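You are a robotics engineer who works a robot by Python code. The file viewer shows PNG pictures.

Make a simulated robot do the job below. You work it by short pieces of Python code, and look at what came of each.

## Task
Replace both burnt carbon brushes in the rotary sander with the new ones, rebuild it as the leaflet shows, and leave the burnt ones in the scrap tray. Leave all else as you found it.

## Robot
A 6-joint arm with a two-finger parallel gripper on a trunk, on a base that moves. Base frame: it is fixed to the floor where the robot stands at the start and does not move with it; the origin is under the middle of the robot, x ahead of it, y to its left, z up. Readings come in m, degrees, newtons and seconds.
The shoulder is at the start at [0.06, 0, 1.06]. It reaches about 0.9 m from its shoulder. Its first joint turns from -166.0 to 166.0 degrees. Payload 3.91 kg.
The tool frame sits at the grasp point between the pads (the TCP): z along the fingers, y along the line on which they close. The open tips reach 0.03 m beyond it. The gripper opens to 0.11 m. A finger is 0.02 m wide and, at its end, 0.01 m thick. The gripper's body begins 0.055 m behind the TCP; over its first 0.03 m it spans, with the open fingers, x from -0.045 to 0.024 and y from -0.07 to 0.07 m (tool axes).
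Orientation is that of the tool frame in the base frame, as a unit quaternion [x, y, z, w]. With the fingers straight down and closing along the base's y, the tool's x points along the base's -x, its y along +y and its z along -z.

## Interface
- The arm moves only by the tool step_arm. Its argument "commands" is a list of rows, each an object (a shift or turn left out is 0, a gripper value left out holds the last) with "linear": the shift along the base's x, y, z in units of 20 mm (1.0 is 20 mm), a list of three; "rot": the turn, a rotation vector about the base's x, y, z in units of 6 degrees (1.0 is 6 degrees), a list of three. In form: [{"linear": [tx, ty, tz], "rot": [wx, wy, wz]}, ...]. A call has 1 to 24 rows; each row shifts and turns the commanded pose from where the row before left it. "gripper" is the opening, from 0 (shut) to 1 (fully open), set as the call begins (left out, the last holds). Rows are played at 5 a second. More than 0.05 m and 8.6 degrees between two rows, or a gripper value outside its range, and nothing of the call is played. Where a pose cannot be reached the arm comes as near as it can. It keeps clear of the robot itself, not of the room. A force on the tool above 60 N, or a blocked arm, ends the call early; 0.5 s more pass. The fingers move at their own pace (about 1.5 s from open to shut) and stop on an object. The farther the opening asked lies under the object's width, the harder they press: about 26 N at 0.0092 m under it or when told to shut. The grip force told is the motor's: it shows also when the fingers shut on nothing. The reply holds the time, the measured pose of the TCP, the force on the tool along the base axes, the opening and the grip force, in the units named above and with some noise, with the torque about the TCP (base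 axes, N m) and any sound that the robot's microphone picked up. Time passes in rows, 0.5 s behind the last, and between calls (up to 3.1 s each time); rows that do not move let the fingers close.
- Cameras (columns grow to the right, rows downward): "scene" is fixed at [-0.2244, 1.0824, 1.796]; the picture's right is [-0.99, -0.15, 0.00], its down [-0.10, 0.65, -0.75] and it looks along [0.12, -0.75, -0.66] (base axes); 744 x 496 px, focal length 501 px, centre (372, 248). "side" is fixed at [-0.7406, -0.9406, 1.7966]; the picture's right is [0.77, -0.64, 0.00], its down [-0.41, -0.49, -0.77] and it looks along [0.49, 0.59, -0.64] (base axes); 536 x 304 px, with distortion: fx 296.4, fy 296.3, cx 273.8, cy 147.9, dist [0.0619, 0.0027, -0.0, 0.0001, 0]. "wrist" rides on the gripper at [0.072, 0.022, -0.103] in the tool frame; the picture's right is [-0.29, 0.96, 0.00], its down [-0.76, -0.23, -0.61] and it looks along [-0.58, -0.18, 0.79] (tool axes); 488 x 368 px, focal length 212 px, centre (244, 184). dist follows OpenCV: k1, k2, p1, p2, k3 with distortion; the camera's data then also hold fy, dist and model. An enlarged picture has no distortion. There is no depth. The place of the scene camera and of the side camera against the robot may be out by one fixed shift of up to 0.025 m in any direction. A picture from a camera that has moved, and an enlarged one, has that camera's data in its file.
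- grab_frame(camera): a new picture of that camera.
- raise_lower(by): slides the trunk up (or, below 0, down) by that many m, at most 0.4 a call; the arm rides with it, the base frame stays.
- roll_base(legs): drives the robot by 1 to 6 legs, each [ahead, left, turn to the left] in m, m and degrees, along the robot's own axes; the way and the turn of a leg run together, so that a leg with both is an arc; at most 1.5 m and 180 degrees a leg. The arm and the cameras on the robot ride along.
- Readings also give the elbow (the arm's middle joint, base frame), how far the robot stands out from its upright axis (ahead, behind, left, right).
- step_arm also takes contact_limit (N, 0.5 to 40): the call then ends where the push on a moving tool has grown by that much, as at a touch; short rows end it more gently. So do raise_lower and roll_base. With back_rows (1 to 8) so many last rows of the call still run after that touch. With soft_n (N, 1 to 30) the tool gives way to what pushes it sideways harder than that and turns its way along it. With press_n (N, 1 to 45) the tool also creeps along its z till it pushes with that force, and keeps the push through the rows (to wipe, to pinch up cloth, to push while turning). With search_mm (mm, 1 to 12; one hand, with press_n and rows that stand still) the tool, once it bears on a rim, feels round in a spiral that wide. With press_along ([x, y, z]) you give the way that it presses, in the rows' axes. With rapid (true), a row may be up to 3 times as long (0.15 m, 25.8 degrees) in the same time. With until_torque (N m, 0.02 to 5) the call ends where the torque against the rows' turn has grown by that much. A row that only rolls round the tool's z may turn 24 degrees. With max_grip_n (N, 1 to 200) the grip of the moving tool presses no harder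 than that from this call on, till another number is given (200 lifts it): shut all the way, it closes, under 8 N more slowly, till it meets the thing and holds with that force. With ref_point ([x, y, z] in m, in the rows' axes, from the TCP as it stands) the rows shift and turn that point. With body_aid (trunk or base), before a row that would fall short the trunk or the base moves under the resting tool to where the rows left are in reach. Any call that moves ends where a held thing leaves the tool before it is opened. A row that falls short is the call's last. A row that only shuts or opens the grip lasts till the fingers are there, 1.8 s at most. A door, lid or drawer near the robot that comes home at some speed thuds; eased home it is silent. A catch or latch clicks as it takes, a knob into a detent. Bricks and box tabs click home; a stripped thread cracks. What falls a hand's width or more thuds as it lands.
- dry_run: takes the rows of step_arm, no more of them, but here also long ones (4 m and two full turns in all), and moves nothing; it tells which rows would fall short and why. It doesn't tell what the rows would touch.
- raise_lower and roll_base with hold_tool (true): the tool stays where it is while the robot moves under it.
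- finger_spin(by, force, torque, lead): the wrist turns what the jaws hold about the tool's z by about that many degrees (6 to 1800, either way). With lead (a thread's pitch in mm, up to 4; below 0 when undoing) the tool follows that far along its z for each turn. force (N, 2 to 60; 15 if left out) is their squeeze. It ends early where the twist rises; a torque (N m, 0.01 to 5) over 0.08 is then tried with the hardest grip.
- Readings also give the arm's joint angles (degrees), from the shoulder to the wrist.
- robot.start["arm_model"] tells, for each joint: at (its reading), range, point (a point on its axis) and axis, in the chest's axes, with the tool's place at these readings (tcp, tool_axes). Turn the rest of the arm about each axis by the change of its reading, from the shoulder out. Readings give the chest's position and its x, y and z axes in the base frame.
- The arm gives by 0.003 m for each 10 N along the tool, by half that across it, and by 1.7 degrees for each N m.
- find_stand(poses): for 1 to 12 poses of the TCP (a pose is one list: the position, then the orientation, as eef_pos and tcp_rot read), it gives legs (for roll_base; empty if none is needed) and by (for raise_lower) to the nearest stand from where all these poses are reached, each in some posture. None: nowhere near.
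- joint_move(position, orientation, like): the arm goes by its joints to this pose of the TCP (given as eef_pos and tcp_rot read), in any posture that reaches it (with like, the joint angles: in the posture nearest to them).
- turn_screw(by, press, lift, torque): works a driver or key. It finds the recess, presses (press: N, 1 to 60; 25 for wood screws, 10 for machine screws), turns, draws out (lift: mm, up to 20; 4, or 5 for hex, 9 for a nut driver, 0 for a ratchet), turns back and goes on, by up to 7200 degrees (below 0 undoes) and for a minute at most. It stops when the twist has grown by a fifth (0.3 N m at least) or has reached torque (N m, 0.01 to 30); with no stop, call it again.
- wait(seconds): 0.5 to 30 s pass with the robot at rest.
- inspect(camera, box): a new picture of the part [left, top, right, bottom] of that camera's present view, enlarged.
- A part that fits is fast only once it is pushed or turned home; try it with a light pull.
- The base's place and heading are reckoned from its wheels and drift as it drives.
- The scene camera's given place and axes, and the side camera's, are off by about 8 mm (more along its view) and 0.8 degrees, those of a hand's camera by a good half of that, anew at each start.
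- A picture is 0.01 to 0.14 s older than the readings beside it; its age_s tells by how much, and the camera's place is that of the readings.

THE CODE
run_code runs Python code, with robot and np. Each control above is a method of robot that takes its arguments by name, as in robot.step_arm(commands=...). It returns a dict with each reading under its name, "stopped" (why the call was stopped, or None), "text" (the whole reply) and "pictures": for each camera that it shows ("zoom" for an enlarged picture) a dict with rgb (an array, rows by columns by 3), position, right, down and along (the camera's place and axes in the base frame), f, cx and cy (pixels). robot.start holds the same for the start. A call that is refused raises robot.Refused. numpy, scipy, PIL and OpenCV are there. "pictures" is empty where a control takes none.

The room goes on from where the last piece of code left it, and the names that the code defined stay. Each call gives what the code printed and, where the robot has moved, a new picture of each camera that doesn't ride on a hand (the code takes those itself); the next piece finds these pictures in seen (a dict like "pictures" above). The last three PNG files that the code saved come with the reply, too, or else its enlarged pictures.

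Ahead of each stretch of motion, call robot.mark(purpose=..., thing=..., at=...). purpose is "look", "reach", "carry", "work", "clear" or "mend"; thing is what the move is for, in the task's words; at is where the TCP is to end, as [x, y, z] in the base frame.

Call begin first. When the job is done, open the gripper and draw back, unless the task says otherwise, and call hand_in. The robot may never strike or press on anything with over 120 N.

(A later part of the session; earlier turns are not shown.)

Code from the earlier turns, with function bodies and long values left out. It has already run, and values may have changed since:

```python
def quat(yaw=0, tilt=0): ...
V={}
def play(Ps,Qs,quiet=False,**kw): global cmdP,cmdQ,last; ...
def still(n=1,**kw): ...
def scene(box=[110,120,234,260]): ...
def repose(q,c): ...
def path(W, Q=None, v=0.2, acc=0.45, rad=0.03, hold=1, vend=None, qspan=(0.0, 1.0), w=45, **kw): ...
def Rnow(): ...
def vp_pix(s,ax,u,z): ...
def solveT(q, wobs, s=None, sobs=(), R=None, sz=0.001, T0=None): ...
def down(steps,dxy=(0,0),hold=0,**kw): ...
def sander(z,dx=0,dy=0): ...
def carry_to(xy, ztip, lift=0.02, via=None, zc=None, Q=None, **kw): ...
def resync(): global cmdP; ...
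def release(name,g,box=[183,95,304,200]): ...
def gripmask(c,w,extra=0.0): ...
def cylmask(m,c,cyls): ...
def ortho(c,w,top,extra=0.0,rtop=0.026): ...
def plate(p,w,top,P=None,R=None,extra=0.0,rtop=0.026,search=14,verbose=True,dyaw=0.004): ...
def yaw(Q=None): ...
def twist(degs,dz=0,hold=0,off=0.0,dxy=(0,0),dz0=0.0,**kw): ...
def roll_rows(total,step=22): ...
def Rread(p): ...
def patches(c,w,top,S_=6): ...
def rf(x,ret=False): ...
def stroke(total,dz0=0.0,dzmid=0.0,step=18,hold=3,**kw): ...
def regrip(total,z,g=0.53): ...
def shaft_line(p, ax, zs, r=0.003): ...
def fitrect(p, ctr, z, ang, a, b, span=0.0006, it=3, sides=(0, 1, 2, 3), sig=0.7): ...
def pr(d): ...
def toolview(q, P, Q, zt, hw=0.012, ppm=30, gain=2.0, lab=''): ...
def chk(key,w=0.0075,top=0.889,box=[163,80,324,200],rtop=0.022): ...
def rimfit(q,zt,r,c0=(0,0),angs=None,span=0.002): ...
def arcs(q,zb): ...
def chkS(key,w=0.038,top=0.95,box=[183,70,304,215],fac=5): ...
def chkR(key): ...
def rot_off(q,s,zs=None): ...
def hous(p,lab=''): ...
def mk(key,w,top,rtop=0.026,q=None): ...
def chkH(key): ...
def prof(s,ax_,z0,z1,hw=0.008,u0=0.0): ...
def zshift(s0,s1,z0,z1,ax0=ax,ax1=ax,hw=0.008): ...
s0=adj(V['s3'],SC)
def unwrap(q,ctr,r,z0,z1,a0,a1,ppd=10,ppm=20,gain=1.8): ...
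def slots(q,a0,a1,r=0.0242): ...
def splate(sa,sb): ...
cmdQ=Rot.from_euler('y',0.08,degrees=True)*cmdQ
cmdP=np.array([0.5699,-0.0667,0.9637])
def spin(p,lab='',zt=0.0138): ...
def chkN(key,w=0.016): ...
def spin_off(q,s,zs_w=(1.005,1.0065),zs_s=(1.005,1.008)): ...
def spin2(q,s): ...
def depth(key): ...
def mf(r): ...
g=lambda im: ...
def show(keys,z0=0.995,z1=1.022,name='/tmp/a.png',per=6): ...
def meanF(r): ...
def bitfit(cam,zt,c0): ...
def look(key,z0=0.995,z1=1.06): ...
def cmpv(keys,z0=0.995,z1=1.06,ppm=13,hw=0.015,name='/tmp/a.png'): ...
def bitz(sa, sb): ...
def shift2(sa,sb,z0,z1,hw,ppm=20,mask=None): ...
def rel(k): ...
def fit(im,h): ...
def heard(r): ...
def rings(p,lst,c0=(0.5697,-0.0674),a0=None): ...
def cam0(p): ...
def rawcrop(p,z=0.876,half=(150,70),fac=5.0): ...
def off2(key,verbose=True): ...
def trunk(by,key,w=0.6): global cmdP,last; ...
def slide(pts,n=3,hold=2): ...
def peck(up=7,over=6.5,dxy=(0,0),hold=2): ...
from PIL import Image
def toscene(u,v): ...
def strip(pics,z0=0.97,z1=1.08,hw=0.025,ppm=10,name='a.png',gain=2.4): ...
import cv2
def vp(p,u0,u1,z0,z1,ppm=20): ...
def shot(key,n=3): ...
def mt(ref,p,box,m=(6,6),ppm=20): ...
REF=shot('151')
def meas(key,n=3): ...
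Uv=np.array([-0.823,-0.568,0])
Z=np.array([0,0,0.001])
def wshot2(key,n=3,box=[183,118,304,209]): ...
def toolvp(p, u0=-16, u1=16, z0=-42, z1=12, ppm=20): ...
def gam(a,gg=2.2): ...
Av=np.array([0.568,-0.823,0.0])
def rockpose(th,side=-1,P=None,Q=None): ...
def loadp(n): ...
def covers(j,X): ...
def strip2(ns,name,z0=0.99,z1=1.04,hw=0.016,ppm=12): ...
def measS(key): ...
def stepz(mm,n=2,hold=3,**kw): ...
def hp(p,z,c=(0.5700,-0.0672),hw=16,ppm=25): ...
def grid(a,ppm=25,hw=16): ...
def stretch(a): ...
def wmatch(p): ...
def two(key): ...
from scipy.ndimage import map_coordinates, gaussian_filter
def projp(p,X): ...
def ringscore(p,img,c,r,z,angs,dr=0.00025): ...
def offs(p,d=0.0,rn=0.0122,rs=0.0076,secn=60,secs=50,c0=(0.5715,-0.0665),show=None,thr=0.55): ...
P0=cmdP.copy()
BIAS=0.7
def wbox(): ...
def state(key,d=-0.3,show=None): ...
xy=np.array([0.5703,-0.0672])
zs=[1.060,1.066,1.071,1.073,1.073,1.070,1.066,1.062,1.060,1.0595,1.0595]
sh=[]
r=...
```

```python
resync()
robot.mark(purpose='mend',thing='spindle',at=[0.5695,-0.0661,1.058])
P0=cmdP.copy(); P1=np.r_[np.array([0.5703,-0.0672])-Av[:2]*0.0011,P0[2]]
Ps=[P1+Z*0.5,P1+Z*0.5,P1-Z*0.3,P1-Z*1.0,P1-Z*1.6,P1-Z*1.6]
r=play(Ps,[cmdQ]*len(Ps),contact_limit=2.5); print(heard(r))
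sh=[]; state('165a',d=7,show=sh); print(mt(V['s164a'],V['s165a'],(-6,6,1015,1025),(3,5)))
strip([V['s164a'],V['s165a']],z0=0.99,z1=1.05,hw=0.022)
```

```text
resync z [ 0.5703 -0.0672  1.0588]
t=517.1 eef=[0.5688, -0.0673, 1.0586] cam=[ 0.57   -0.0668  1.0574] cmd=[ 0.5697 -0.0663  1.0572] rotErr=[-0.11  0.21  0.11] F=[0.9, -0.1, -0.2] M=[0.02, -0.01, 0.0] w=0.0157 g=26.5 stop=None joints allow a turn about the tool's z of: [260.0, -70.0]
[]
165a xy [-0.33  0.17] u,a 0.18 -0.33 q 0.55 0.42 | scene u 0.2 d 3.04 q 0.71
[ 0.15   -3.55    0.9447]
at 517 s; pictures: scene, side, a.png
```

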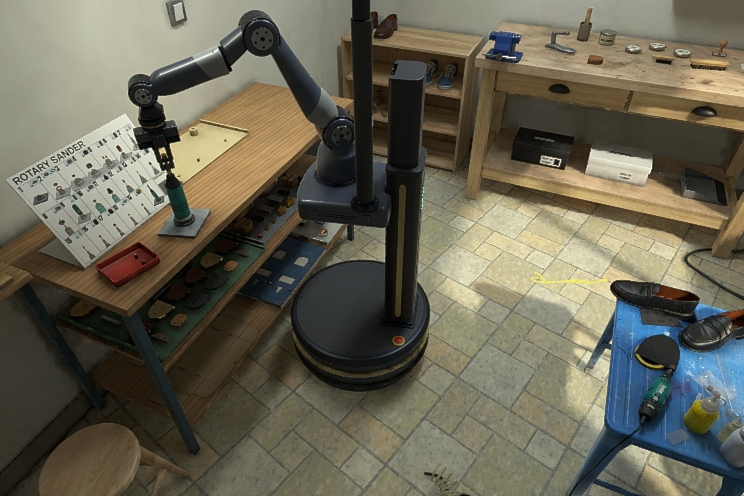

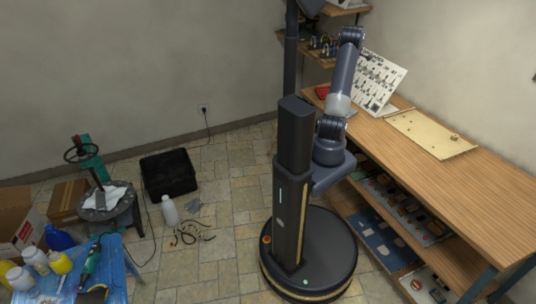

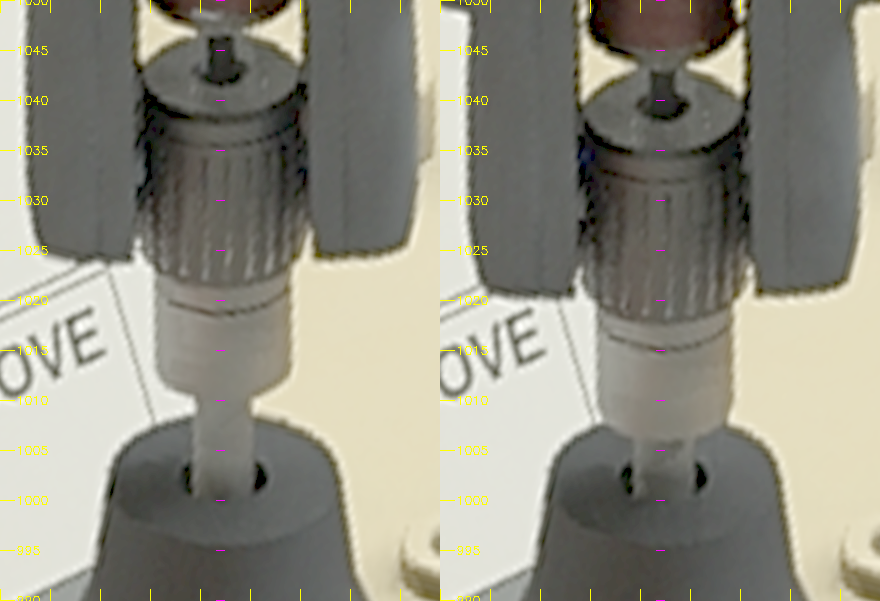

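```python
robot.mark(purpose='work',thing='spindle',at=list(np.round(cmdP,4)))
r=still(3,gripper=0.185); print(heard(r)); sh=[]; state('166',d=0.9,show=sh)
strip([s0,V['s163b'],V['s166']],z0=0.99,z1=1.05,hw=0.022)
```

```text
t=518.1 eef=[0.5687, -0.0673, 1.0588] cam=[ 0.5699 -0.0669  1.0575] cmd=[ 0.5697 -0.0663  1.0572] rotErr=[-0.17  0.26  0.11] F=[-0.3, 0.1, 0.0] M=[-0.01, -0.03, -0.02] w=0.0207 g=0.1 stop=None mean force: [0.35, -0.26, -0.1] | joints allow a turn about the tool's z of: [260.0, -70.0]
[]
166 xy [-0.77  0.39] u,a 0.41 -0.76 q 0.55 0.94 | scene u 0.5 d 1.13 q 0.96
at 518 s; pictures: scene, side, a.png
```

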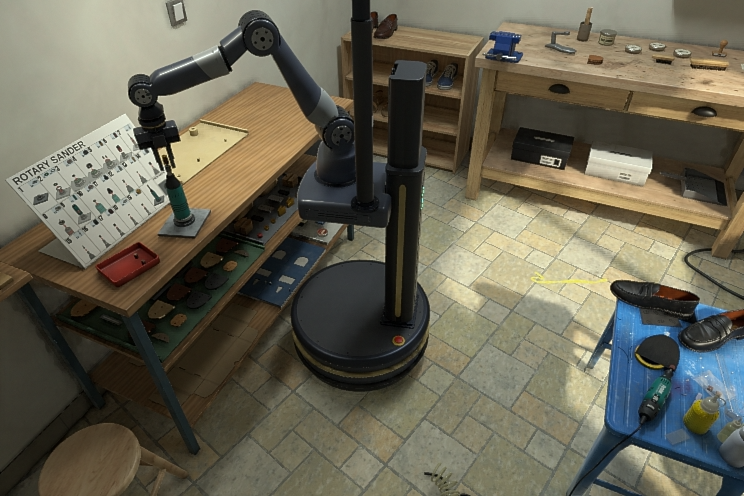

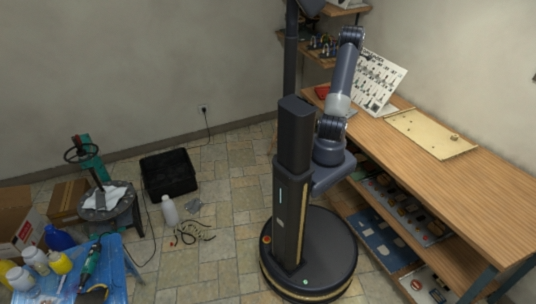

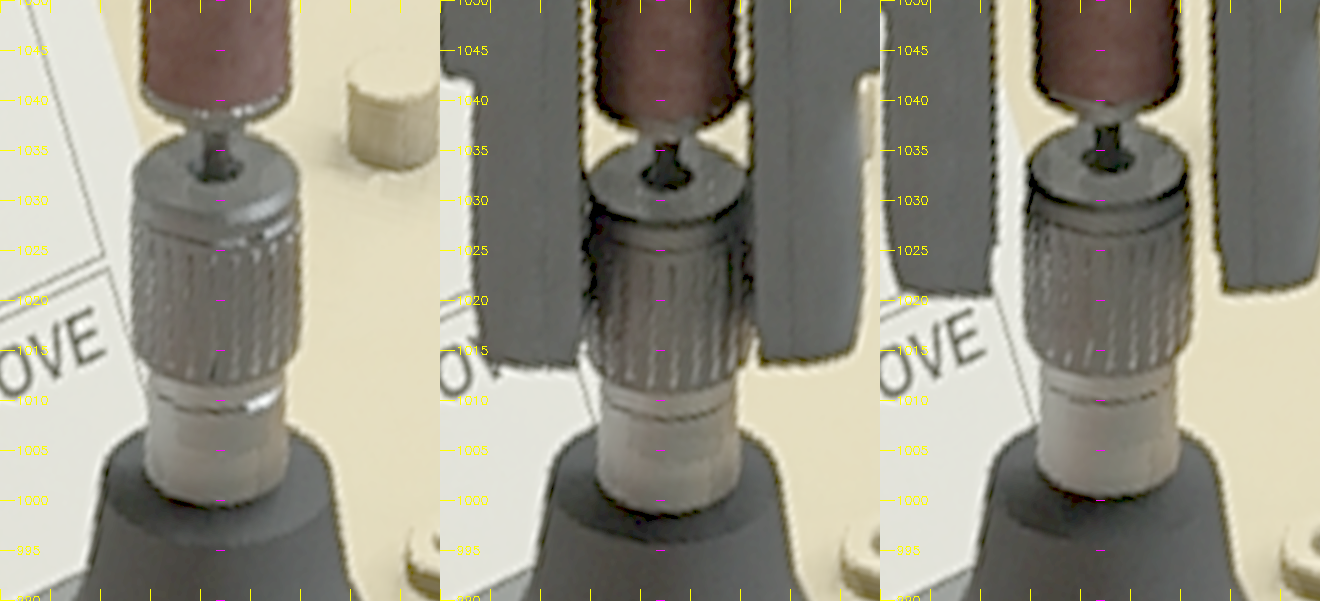

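```python
robot.mark(purpose='work',thing='spindle',at=[0.5700,-0.0670,1.050])
P0=cmdP.copy(); P1=np.array([0.5702,-0.0669,1.054])
Ps=[P0+(P1-P0)*s for s in (0.3,0.7,1,1,1,1,1)]
r=play(Ps,[cmdQ]*len(Ps),gripper=0.0,max_grip_n=4); print(heard(r),meanF(r))
sh=[]; state('167a',d=0.9,show=sh)
r=stepz(3.0,4,4); print(heard(r),meanF(r),r['grasp_force'],r['width'],r['eef_pos']); state('167b',d=0.6,show=sh)
strip([V['s166'],V['s167a'],V['s167b']],z0=0.99,z1=1.05,hw=0.022)
```

```text
t=519.6 eef=[0.5698, -0.068, 1.0556] cam=[ 0.5708 -0.0674  1.054 ] cmd=[ 0.5702 -0.0669  1.054 ] rotErr=[-0.33  0.19 -0.  ] F=[-0.4, 0.2, 1.5] M=[0.0, 0.01, -0.01] w=0.0161 g=3.7 stop=None mean force: [-0.11, 0.09, 2.06] | joints allow a turn about the tool's z of: [260.0, -70.0]
[] [-0.11  0.09  2.06]
167a xy [-0.43 -0.81] u,a 0.81 0.42 q 0.51 0.68 | scene u 0.75 d -0.84 q 0.96
[] [-0.04  0.04  3.73] 3.6 0.0161 [0.5704, -0.0682, 1.0524]
167b xy [-0.31 -0.57] u,a 0.58 0.29 q 0.48 0.82 | scene u 0.4 d -0.66 q 0.96
at 521 s; pictures: scene, side, a.png
```

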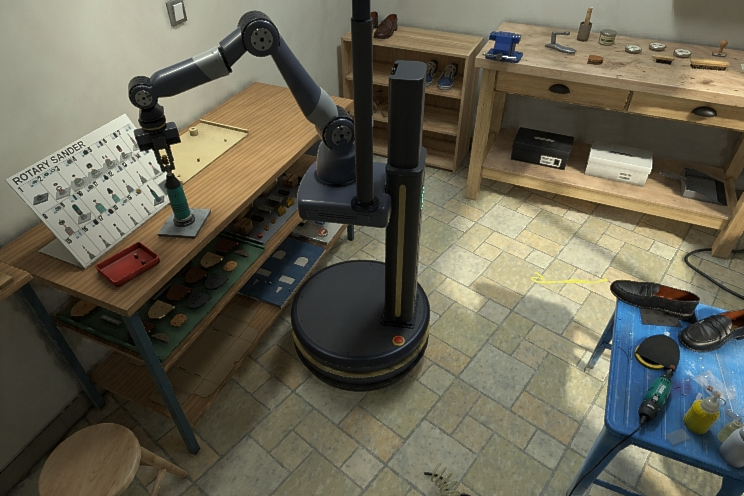

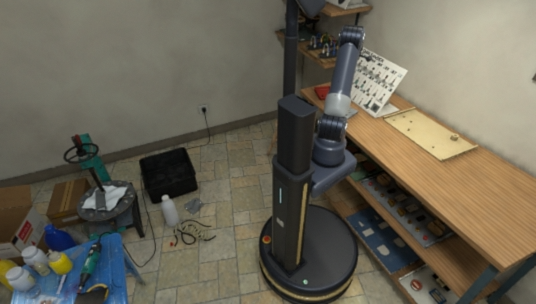

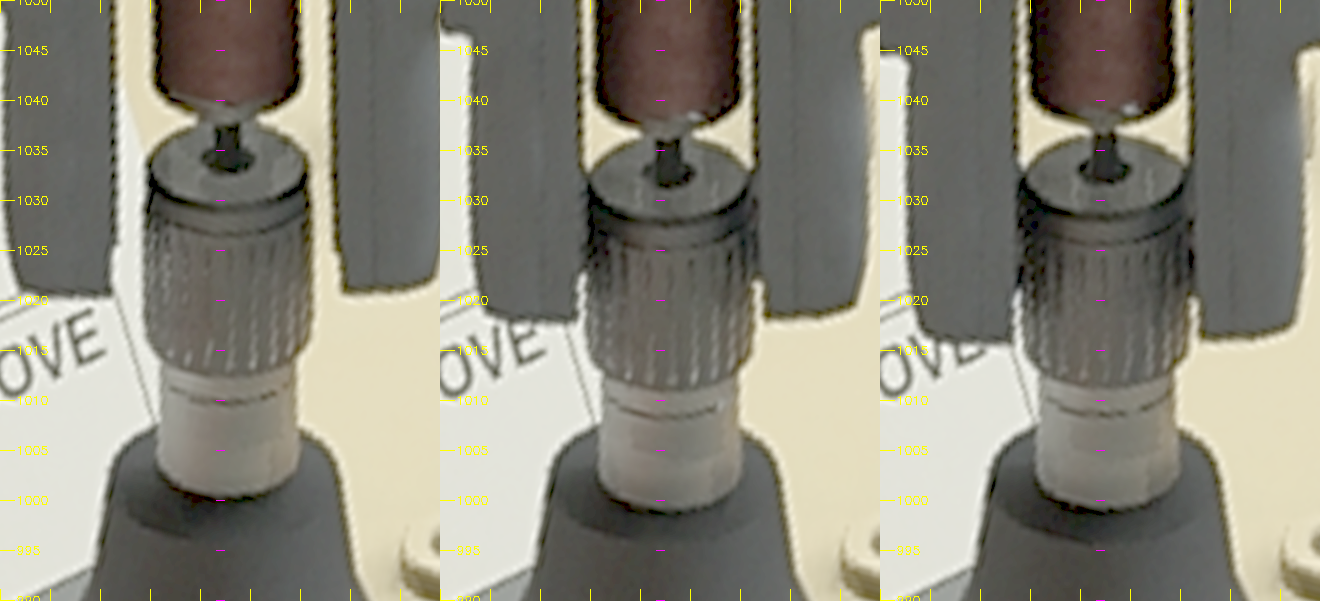

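```python
robot.mark(purpose='work',thing='spindle',at=[0.5702,-0.0669,1.049])
r=stepz(-5.5,3,2); print(heard(r),meanF(r),r['grasp_force'],r['eef_pos']); state('168a',d=3)
r=stepz(6.0,7,4,max_grip_n=1.8); print(heard(r),meanF(r),r['grasp_force'],r['width'],r['eef_pos']); sh=[]; state('168b',d=0.6,show=sh)
strip([V['s166'],V['s168a'],V['s168b']],z0=0.99,z1=1.05,hw=0.022)
```

```text
[] [-0.21 -0.13  0.1 ] 3.7 [0.5703, -0.0675, 1.0578]
168a xy [-0.03  0.56] u,a -0.29 -0.48 q 0.53 0.67 | scene u 0.65 d 3.22 q 0.8
[] [-0.12  0.01  2.53] 2.5 0.0161 [0.5707, -0.0664, 1.0519]
168b xy [-0.63  0.23] u,a 0.38 -0.55 q 0.5 0.87 | scene u 0.15 d -0.64 q 0.95
at 525 s; pictures: scene, side, a.png
```

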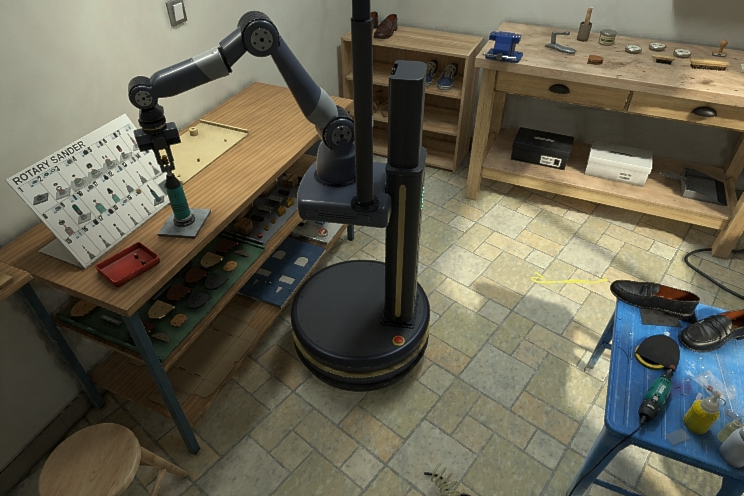

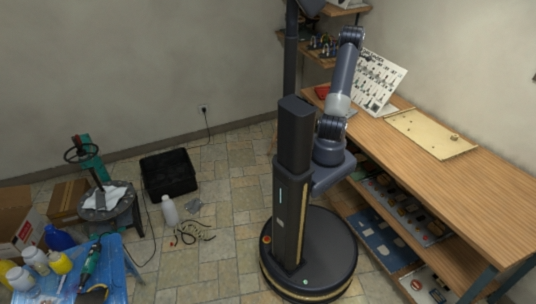

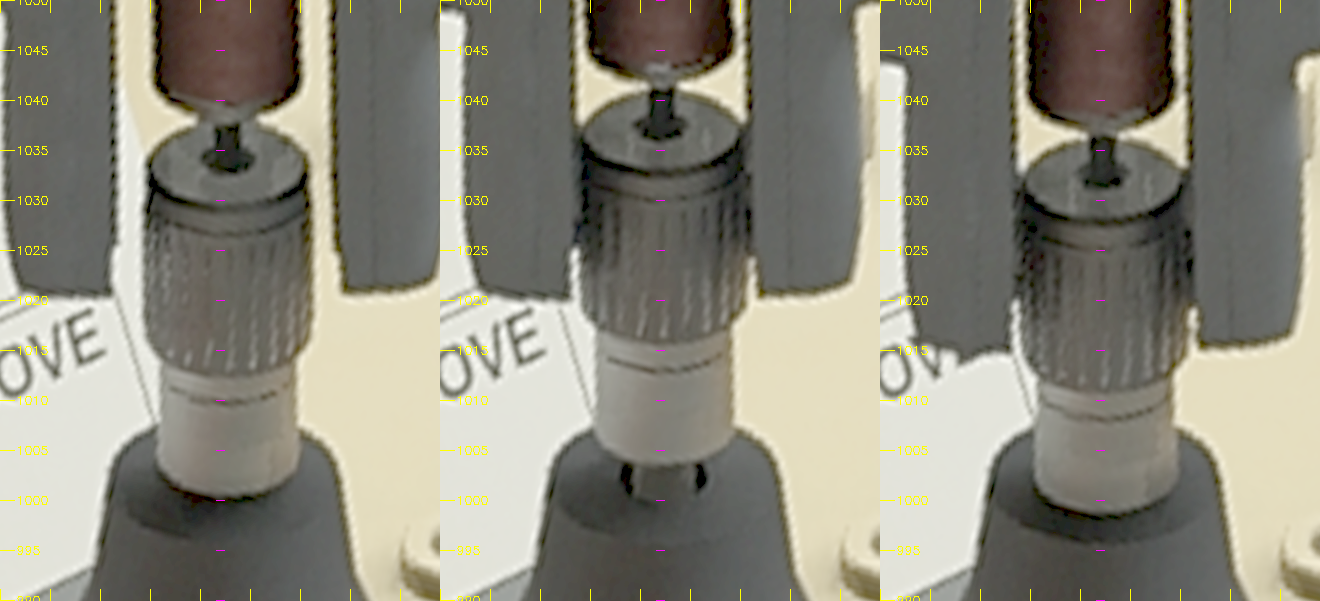

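```python
robot.mark(purpose='mend',thing='spindle',at=[0.5698,-0.0665,1.056])
xy=np.array([0.5698,-0.0665])
zs=[1.053,1.058,1.064,1.068,1.069,1.067,1.064,1.061,1.059,1.057,1.056,1.056]
r=play([np.r_[xy,z] for z in zs],[cmdQ]*len(zs),max_grip_n=12,contact_limit=3); print(heard(r))
state('169a',d=3)
if not r['stopped']:
    xy=np.array([0.5701,-0.0670])
    zs=[1.056,1.056,1.053,1.048,1.043,1.040,1.038,1.0368,1.0362,1.0360,1.0360]
    r=play([np.r_[xy,z] for z in zs],[cmdQ]*len(zs),gripper=0.19,contact_limit=4); print(heard(r))
WREF=V['w153b']
def nosefit(p,ref=WREF):
    q=dict(p)
    for k in ('position','right','down','along'): q[k]=ref[k]
    return hp(q,1.0022)
NR=nosefit(WREF)
def gap(key):
    s=shot(key); p=wshot2(key)
    fl=mt(REF,s,(-30,-21,1023,1034)); fr=mt(REF,s,(21,29,1024,1035)); app=(fl[1]+fr[1])/2+2.38; uc=(fl[0]+fr[0])/2-0.7
    B=nosefit(p); t=NR[95:215,160:480]; c=cv2.matchTemplate(B[0:235+40,60:580],t,cv2.TM_CCOEFF_NORMED); i,j=np.unravel_index(c.argmax(),c.shape)
    dca=-(i-95)/25; dz=(app+0.566*dca)/1.266
    nt=mt(REF,s,(-5,5,1024,1037),(3,4))
    print(key,'app',round(app,2),'wrist',round(dca,2),round(c.max(),2),'=> gap',round(dz,2),'hand a',round(0.47*dz-dca+0.13,2),'hand u',round(uc,2),'tilt',round(np.degrees((fr[1]-fl[1]+0.25)/45),1),'| nut',nt.round(2))
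    return dz
gap('169b'); strip([V['s169a'],V['s169b']],z0=0.99,z1=1.05,hw=0.03)
```

```text
t=527.4 eef=[0.5707, -0.0657, 1.0565] cam=[ 0.5712 -0.0669  1.0557] cmd=[ 0.5698 -0.0665  1.056 ] rotErr=[-0.35 -0.19  0.05] F=[0.1, 0.2, -1.3] M=[0.01, 0.01, 0.01] w=0.0161 g=12.5 stop=None joints allow a turn about the tool's z of: [260.0, -70.0]
[]
169a xy [-0.83  0.27] u,a 0.53 -0.69 q 0.54 0.5 | scene u -0.5 d 3.34 q 0.85
t=530.0 eef=[0.5704, -0.0681, 1.0367] cam=[ 0.5711 -0.0675  1.0373] cmd=[ 0.5701 -0.067   1.036 ] rotErr=[-0.21  0.02  0.04] F=[0.9, -0.3, -0.7] M=[0.0, 0.01, -0.01] w=0.0201 g=0.0 stop=None joints allow a turn about the tool's z of: [260.0, -70.0]
[]
169b app 3.23 wrist 1.2 0.9 => gap 3.09 hand a 0.38 hand u -1.12 tilt 0.2 | nut [0.25 1.5  0.96]
at 530 s; pictures: scene, side, a.png
```

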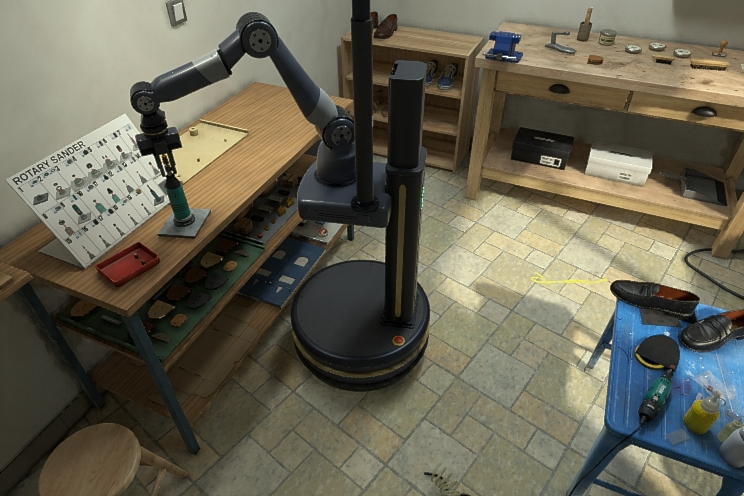

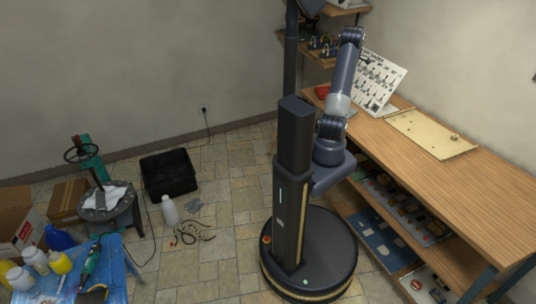

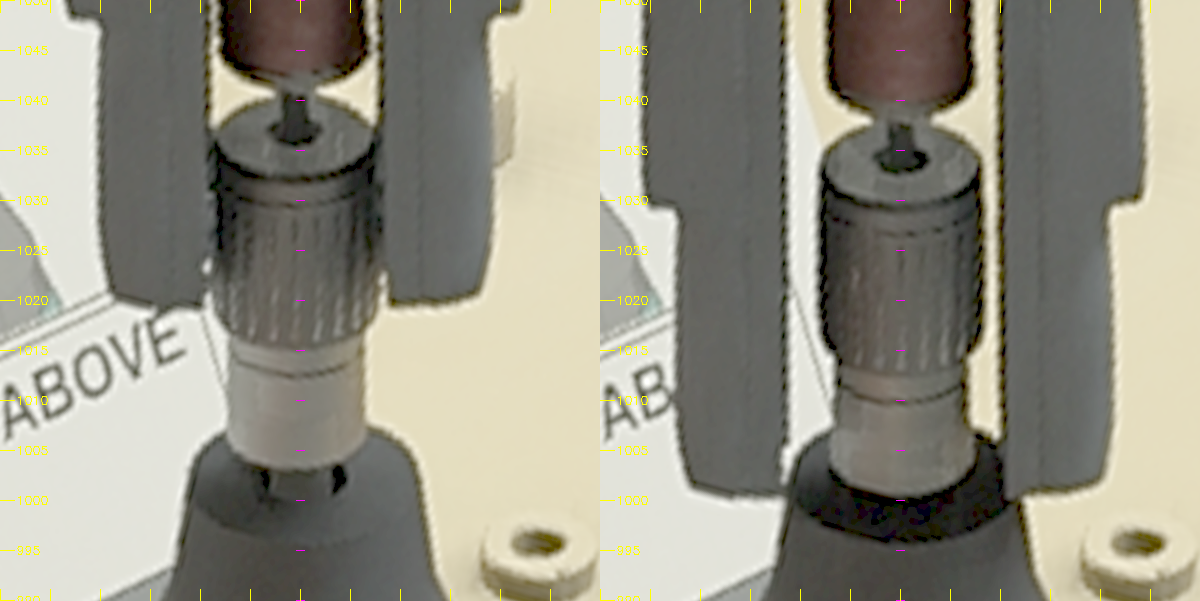

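```python
robot.mark(purpose='reach',thing='collet nut of the spindle',at=[0.5695,-0.0674,1.0354])
def nudge(dz,du=0,da=0,n=2,hold=1):
    P0=cmdP.copy(); P1=P0+Z*dz+Uv*du/1000+Av*da/1000
    Ps=[P0+(P1-P0)*(i+1)/n for i in range(n)]+[P1]*hold
    return play(Ps,[cmdQ]*len(Ps),quiet=True)
r=nudge(-1.4,0.7,0,3); print(r['eef_pos'],r['ft_force']); g_=gap('170a')
strip([V['s170a']],z0=0.99,z1=1.05,hw=0.03)
```

```text
[0.5702, -0.0667, 1.0362] [1.0, 0.7, 0.9]
170a app 0.83 wrist 1.48 0.84 => gap 1.32 hand a -0.73 hand u -0.12 tilt 0.2 | nut [0.25 1.5  0.96]
at 531 s; pictures: scene, side, a.png
```

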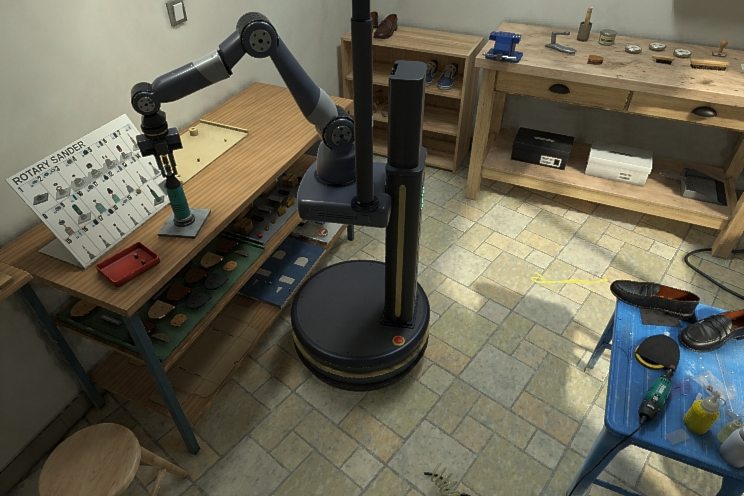

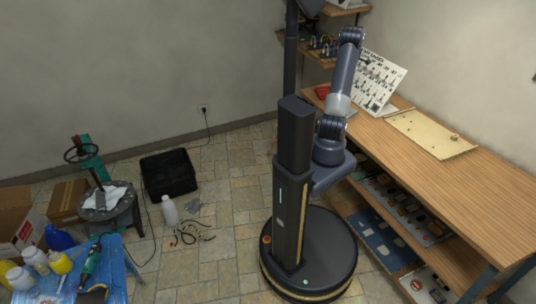

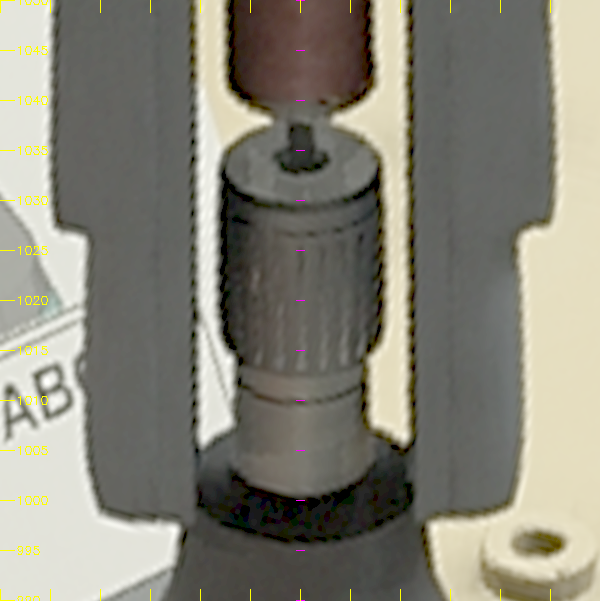

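```python
robot.mark(purpose='work',thing='spindle',at=[0.5697,-0.0677,1.0343])
r=still(3,gripper=0.0,max_grip_n=200); print(heard(r))
PB=np.r_[cmdP[:2]+Av[:2]*0.0003,1.0298]; QB=cmdQ; h0=(cmdP[2]-1.0298)*1000
seq=[(1,h0+0.3),(2,h0+0.5),(3,h0+0.5),(4,h0),(4,h0-1),(4,h0-2),(4,h0-3),(4,h0-4),(4,0),(4,0),(4,0)]
r=play([rockpose(t)[0]+Z*h for t,h in seq],[rockpose(t)[1] for t,h in seq]); h=heard(r); print(h,meanF(r)); gap('171_4')
th=4.0
while not h and th>0.01:
    ths=list(np.linspace(th-0.2,th-1,5))+[th-1]*2; th-=1
    r=play([rockpose(t)[0] for t in ths],[rockpose(t)[1] for t in ths],quiet=True); h=heard(r); print(th,h,meanF(r),r['ft_torque']); gap(f'171_{int(th)}')
strip([V['s171_4'],V[f's171_{int(th)}']],z0=0.99,z1=1.05,hw=0.03)
```

```text
t=531.8 eef=[0.5702, -0.0668, 1.0363] cam=[ 0.5702 -0.067   1.035 ] cmd=[ 0.5695 -0.0674  1.0346] rotErr=[-0.12  0.04  0.14] F=[-0.3, -0.1, 0.0] M=[0.0, -0.03, 0.0] w=0.0162 g=25.8 stop=None mean force: [-0.05, 0.17, -0.13] | joints allow a turn about the tool's z of: [260.0, -70.0]
[]
t=534.1 eef=[0.5718, -0.067, 1.0352] cam=[ 0.5714 -0.0681  1.0348] cmd=[ 0.5716 -0.0664  1.0305] rotErr=[ 0.12 -0.02  0.13] F=[-3.2, -0.1, 10.0] M=[0.05, 0.0, -0.01] w=0.0162 g=25.8 stop=None mean force: [-2.8, -0.62, 9.95] | joints allow a turn about the tool's z of: [260.0, -70.0]
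[] [-2.8  -0.62  9.95]
171_4 app 1.33 wrist -0.08 0.87 => gap 1.01 hand a 0.69 hand u -0.88 tilt 4.0 | nut [-0.55  1.75  0.91]
3.0 [] [-2.95 -0.26 10.04] [0.03, 0.02, -0.01]
171_3 app 0.93 wrist -0.12 0.9 => gap 0.68 hand a 0.57 hand u -0.35 tilt 3.1 | nut [-0.1   1.45  0.92]
2.0 [] [-0.56  0.07  9.33] [0.09, -0.09, -0.02]
171_2 app 0.86 wrist -0.16 0.91 => gap 0.6 hand a 0.57 hand u 0.13 tilt 2.2 | nut [0.4  1.35 0.93]
1.0 [] [-0.4   0.46  7.2 ] [0.08, -0.11, -0.01]
171_1 app 0.55 wrist -0.2 0.89 => gap 0.35 hand a 0.49 hand u 0.67 tilt 1.1 | nut [1.05 1.1  0.94]
0.0 [] [-1.02 -0.41  8.21] [0.09, -0.05, 0.05]
171_0 app 0.43 wrist -0.24 0.87 => gap 0.23 hand a 0.48 hand u 1.08 tilt 0.1 | nut [1.65 0.9  0.94]
at 540 s; pictures: scene, side, a.png
```

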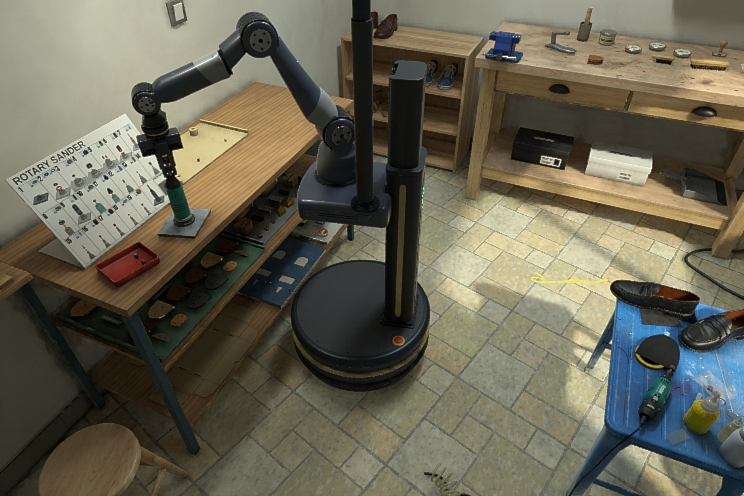

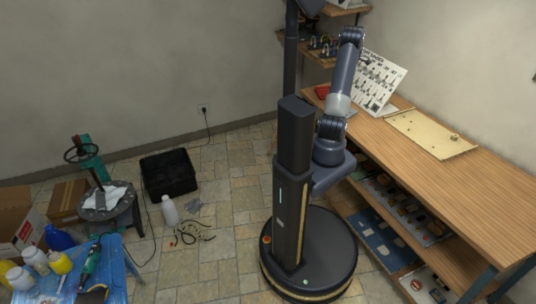

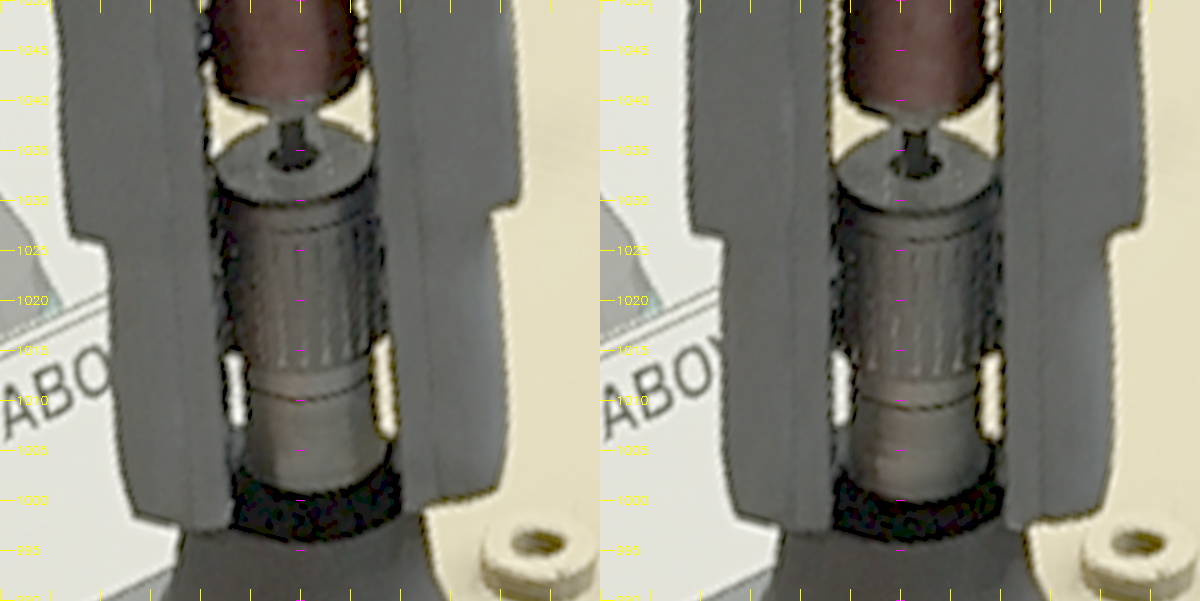

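```python
robot.mark(purpose='work',thing='spindle',at=[0.5705,-0.0666,1.0343])
r=nudge(1.3,0,0,2,1); print(heard(r),r['ft_force'])
r=nudge(0,-1.5,-0.5,7,3); h=heard(r); print(h,meanF(r),cmdP); gap('172a')
strip([V['s171_0'],V['s172a']],z0=0.99,z1=1.05,hw=0.03)
```

```text
[] [-3.0, 2.5, 3.5]
[] [-1.95 -1.44  4.13] [ 0.5706 -0.0664  1.0311]
172a app 0.68 wrist -0.56 0.84 => gap 0.29 hand a 0.82 hand u 1.0 tilt 0.4 | nut [1.55 1.15 0.95]
at 543 s; pictures: scene, side, a.png
```

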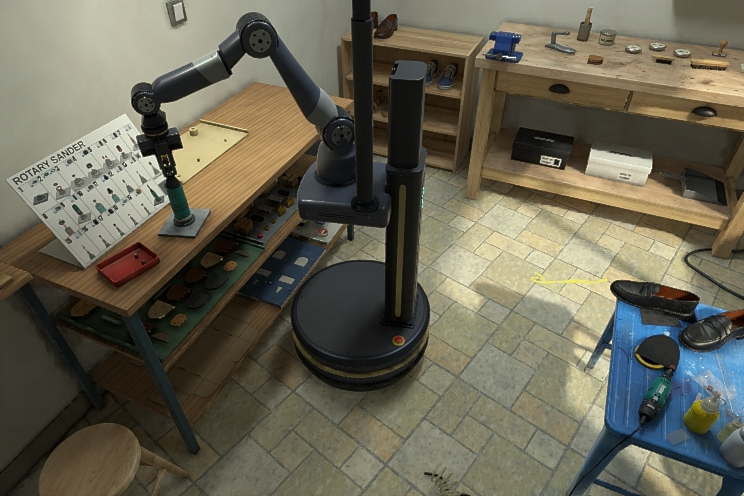

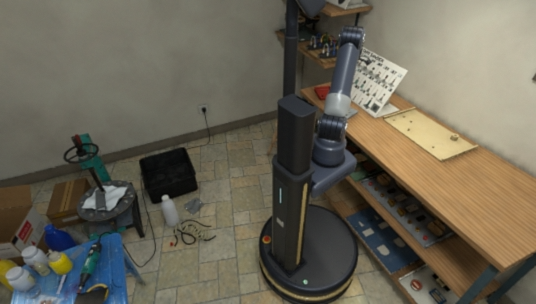

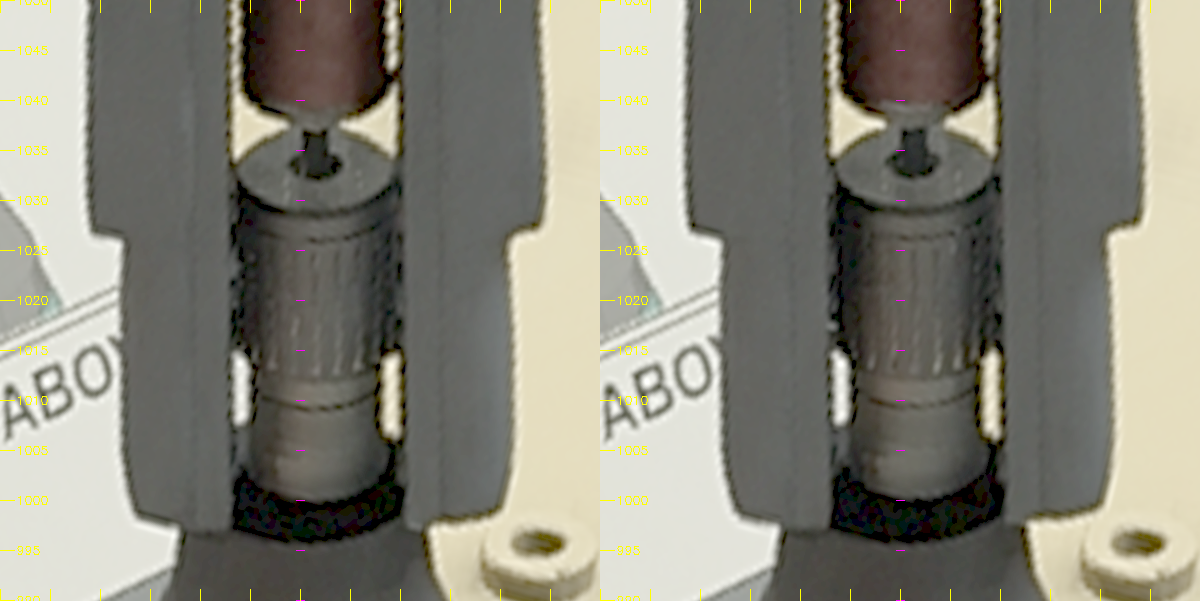

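```python
robot.mark(purpose='work',thing='spindle',at=[0.5704,-0.0667,1.0343])
def turn(y0,y1,P1=None,step=6.0,hold=3,**kw):
    n=int(np.ceil(abs(y1-y0)/step)); P0=cmdP.copy(); P1=P0 if P1 is None else np.array(P1)
    Ps=[P0+(P1-P0)*min(1,(i+1)/5) for i in range(n)]+[P1]*hold; Qs=[quat(y0+(y1-y0)*(i+1)/n) for i in range(n)]+[quat(y1)]*hold
    return play(Ps,Qs,**kw)
r=turn(125,5,[0.5703,-0.0668,1.0311],until_torque=0.3); h=heard(r); print(h,meanF(r),yaw())
sh=[]; state('173a',d=0,show=sh)
Image.fromarray(np.hstack(sh)).save('b.png'); strip([V['s172a'],V['s173a']],z0=0.99,z1=1.05,hw=0.03)
```

```text
t=547.6 eef=[0.5708, -0.0674, 1.0333] cam=[ 0.5717 -0.0696  1.0337] cmd=[ 0.5703 -0.0668  1.0311] rotErr=[ 0.36 -0.13  0.21] F=[0.8, 0.5, 5.2] M=[0.0, -0.05, 0.0] w=0.0162 g=25.7 stop=None mean force: [1.33, 1.43, 5.56] | joints allow a turn about the tool's z of: [140.0, -190.0]
[] [1.33 1.43 5.56] 5.0
173a xy [-0.43 -0.75] u,a 0.78 0.37 q 0.2 0.57 | scene u -2.55 d 2.74 q 0.32
at 548 s; pictures: scene, side, b.png, a.png
```

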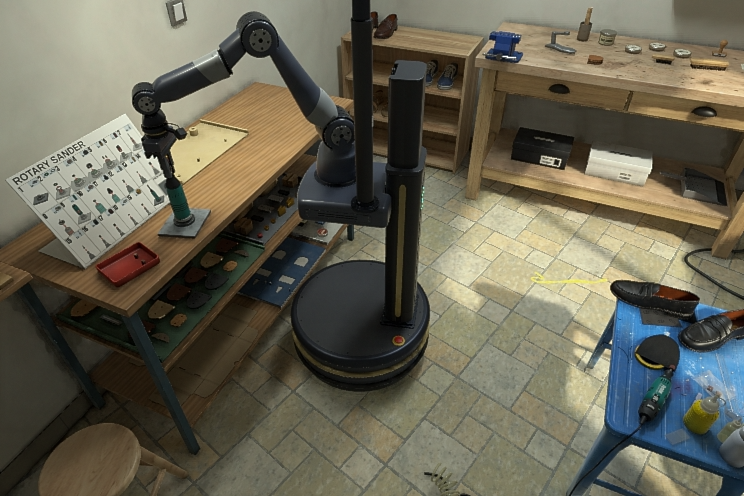

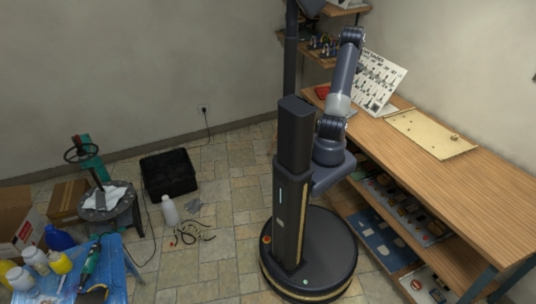

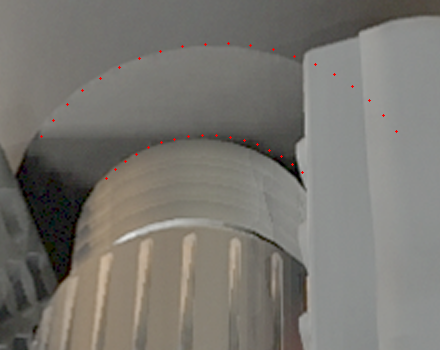

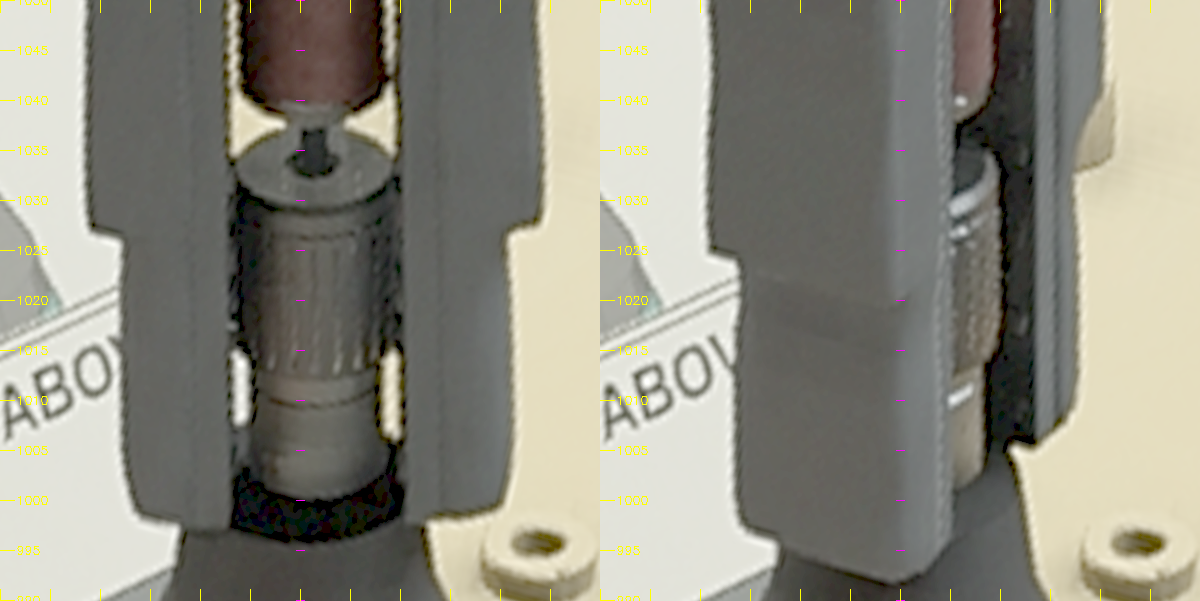

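```python
robot.mark(purpose='work',thing='spindle',at=[0.5713,-0.0661,1.0343])
r=turn(5,-55,cmdP-Uv*0.0012,until_torque=0.3); h=heard(r); print(h,meanF(r),yaw())
sh=[]; state('174a',d=0,show=sh); print(mt(REF,V['s174a'],(-5,5,1024,1037),(3,4)))
Image.fromarray(np.hstack(sh)).save('b.png'); strip([V['s172a'],V['s174a']],z0=0.99,z1=1.05,hw=0.03)
```

```text
t=550.3 eef=[0.5728, -0.067, 1.035] cam=[ 0.5706 -0.0687  1.0343] cmd=[ 0.5713 -0.0661  1.0311] rotErr=[-0.05  0.08  0.22] F=[1.0, -1.0, 2.9] M=[-0.09, -0.02, -0.01] w=0.0162 g=26.1 stop=None mean force: [0.85, -0.77, 3.43] | joints allow a turn about the tool's z of: [80.0, -250.0]
[] [ 0.85 -0.77  3.43] -55.0
174a xy [-2.25  0.26] u,a 1.7 -1.49 q -0.01 0.45 | scene u -0.95 d 0.8 q 0.67
[-0.5     0.65    0.9466]
at 550 s; pictures: scene, side, b.png, a.png
```

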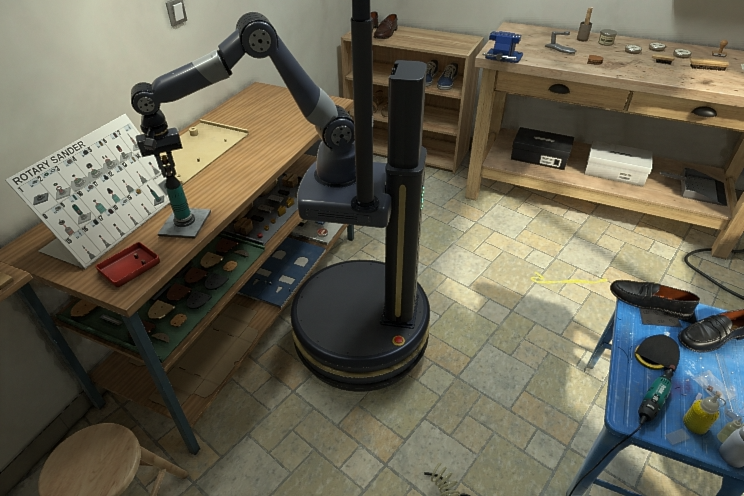

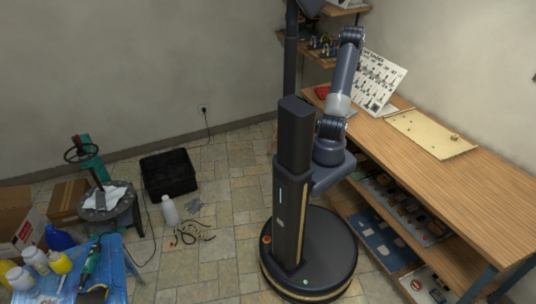

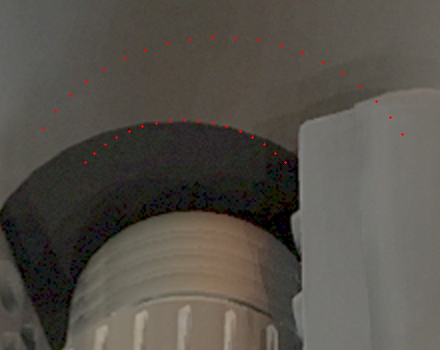

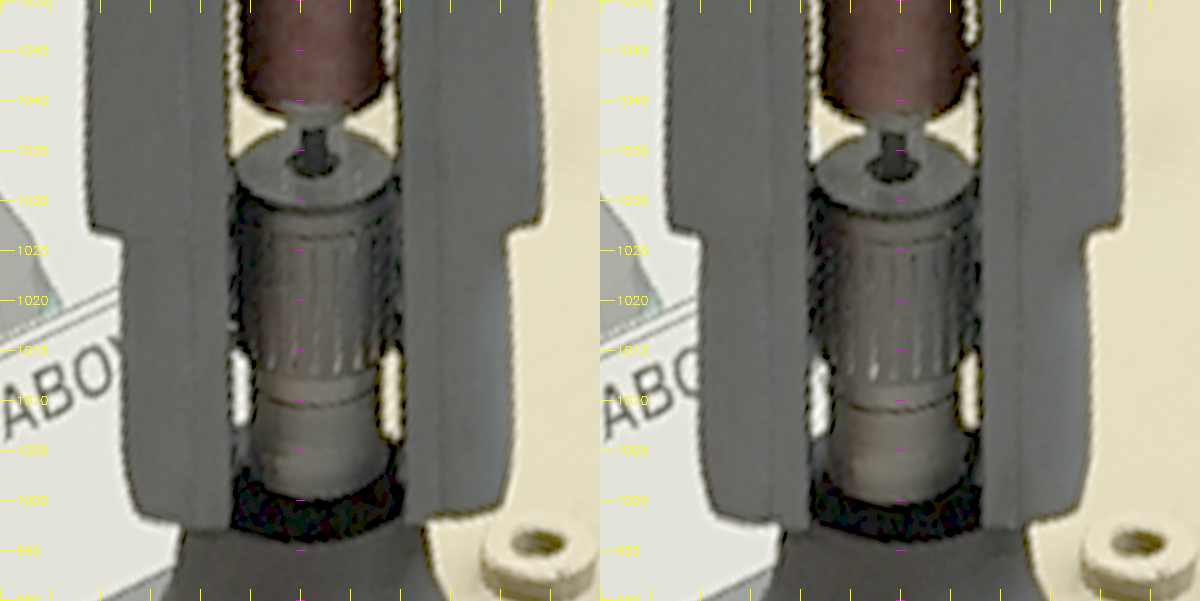

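```python
robot.mark(purpose='work',thing='spindle',at=[0.5709,-0.0663,1.0343])
r=turn(-55,-128,cmdP+Uv*0.0004,until_torque=0.3); h=heard(r); print(h,meanF(r),yaw())
p=wshot2('175'); s=shot('175')
Image.fromarray(cv2.resize(gam(p['rgb']),None,fx=1.6,fy=1.6)).save('b.png'); strip([V['s174a'],V['s175']],z0=0.99,z1=1.05,hw=0.03)
```

```text
t=553.6 eef=[0.5702, -0.0676, 1.0346] cam=[ 0.5699 -0.0677  1.0333] cmd=[ 0.571  -0.0663  1.0311] rotErr=[-0.32  0.14 -0.11] F=[-2.4, -1.5, 7.5] M=[-0.05, 0.1, 0.01] w=0.0162 g=25.9 stop=None mean force: [-2.5, -2.22, 7.47] | joints allow a turn about the tool's z of: [10.0, -330.0]
[] [-2.5  -2.22  7.47] -128.0
at 554 s; pictures: scene, side, b.png, a.png
```

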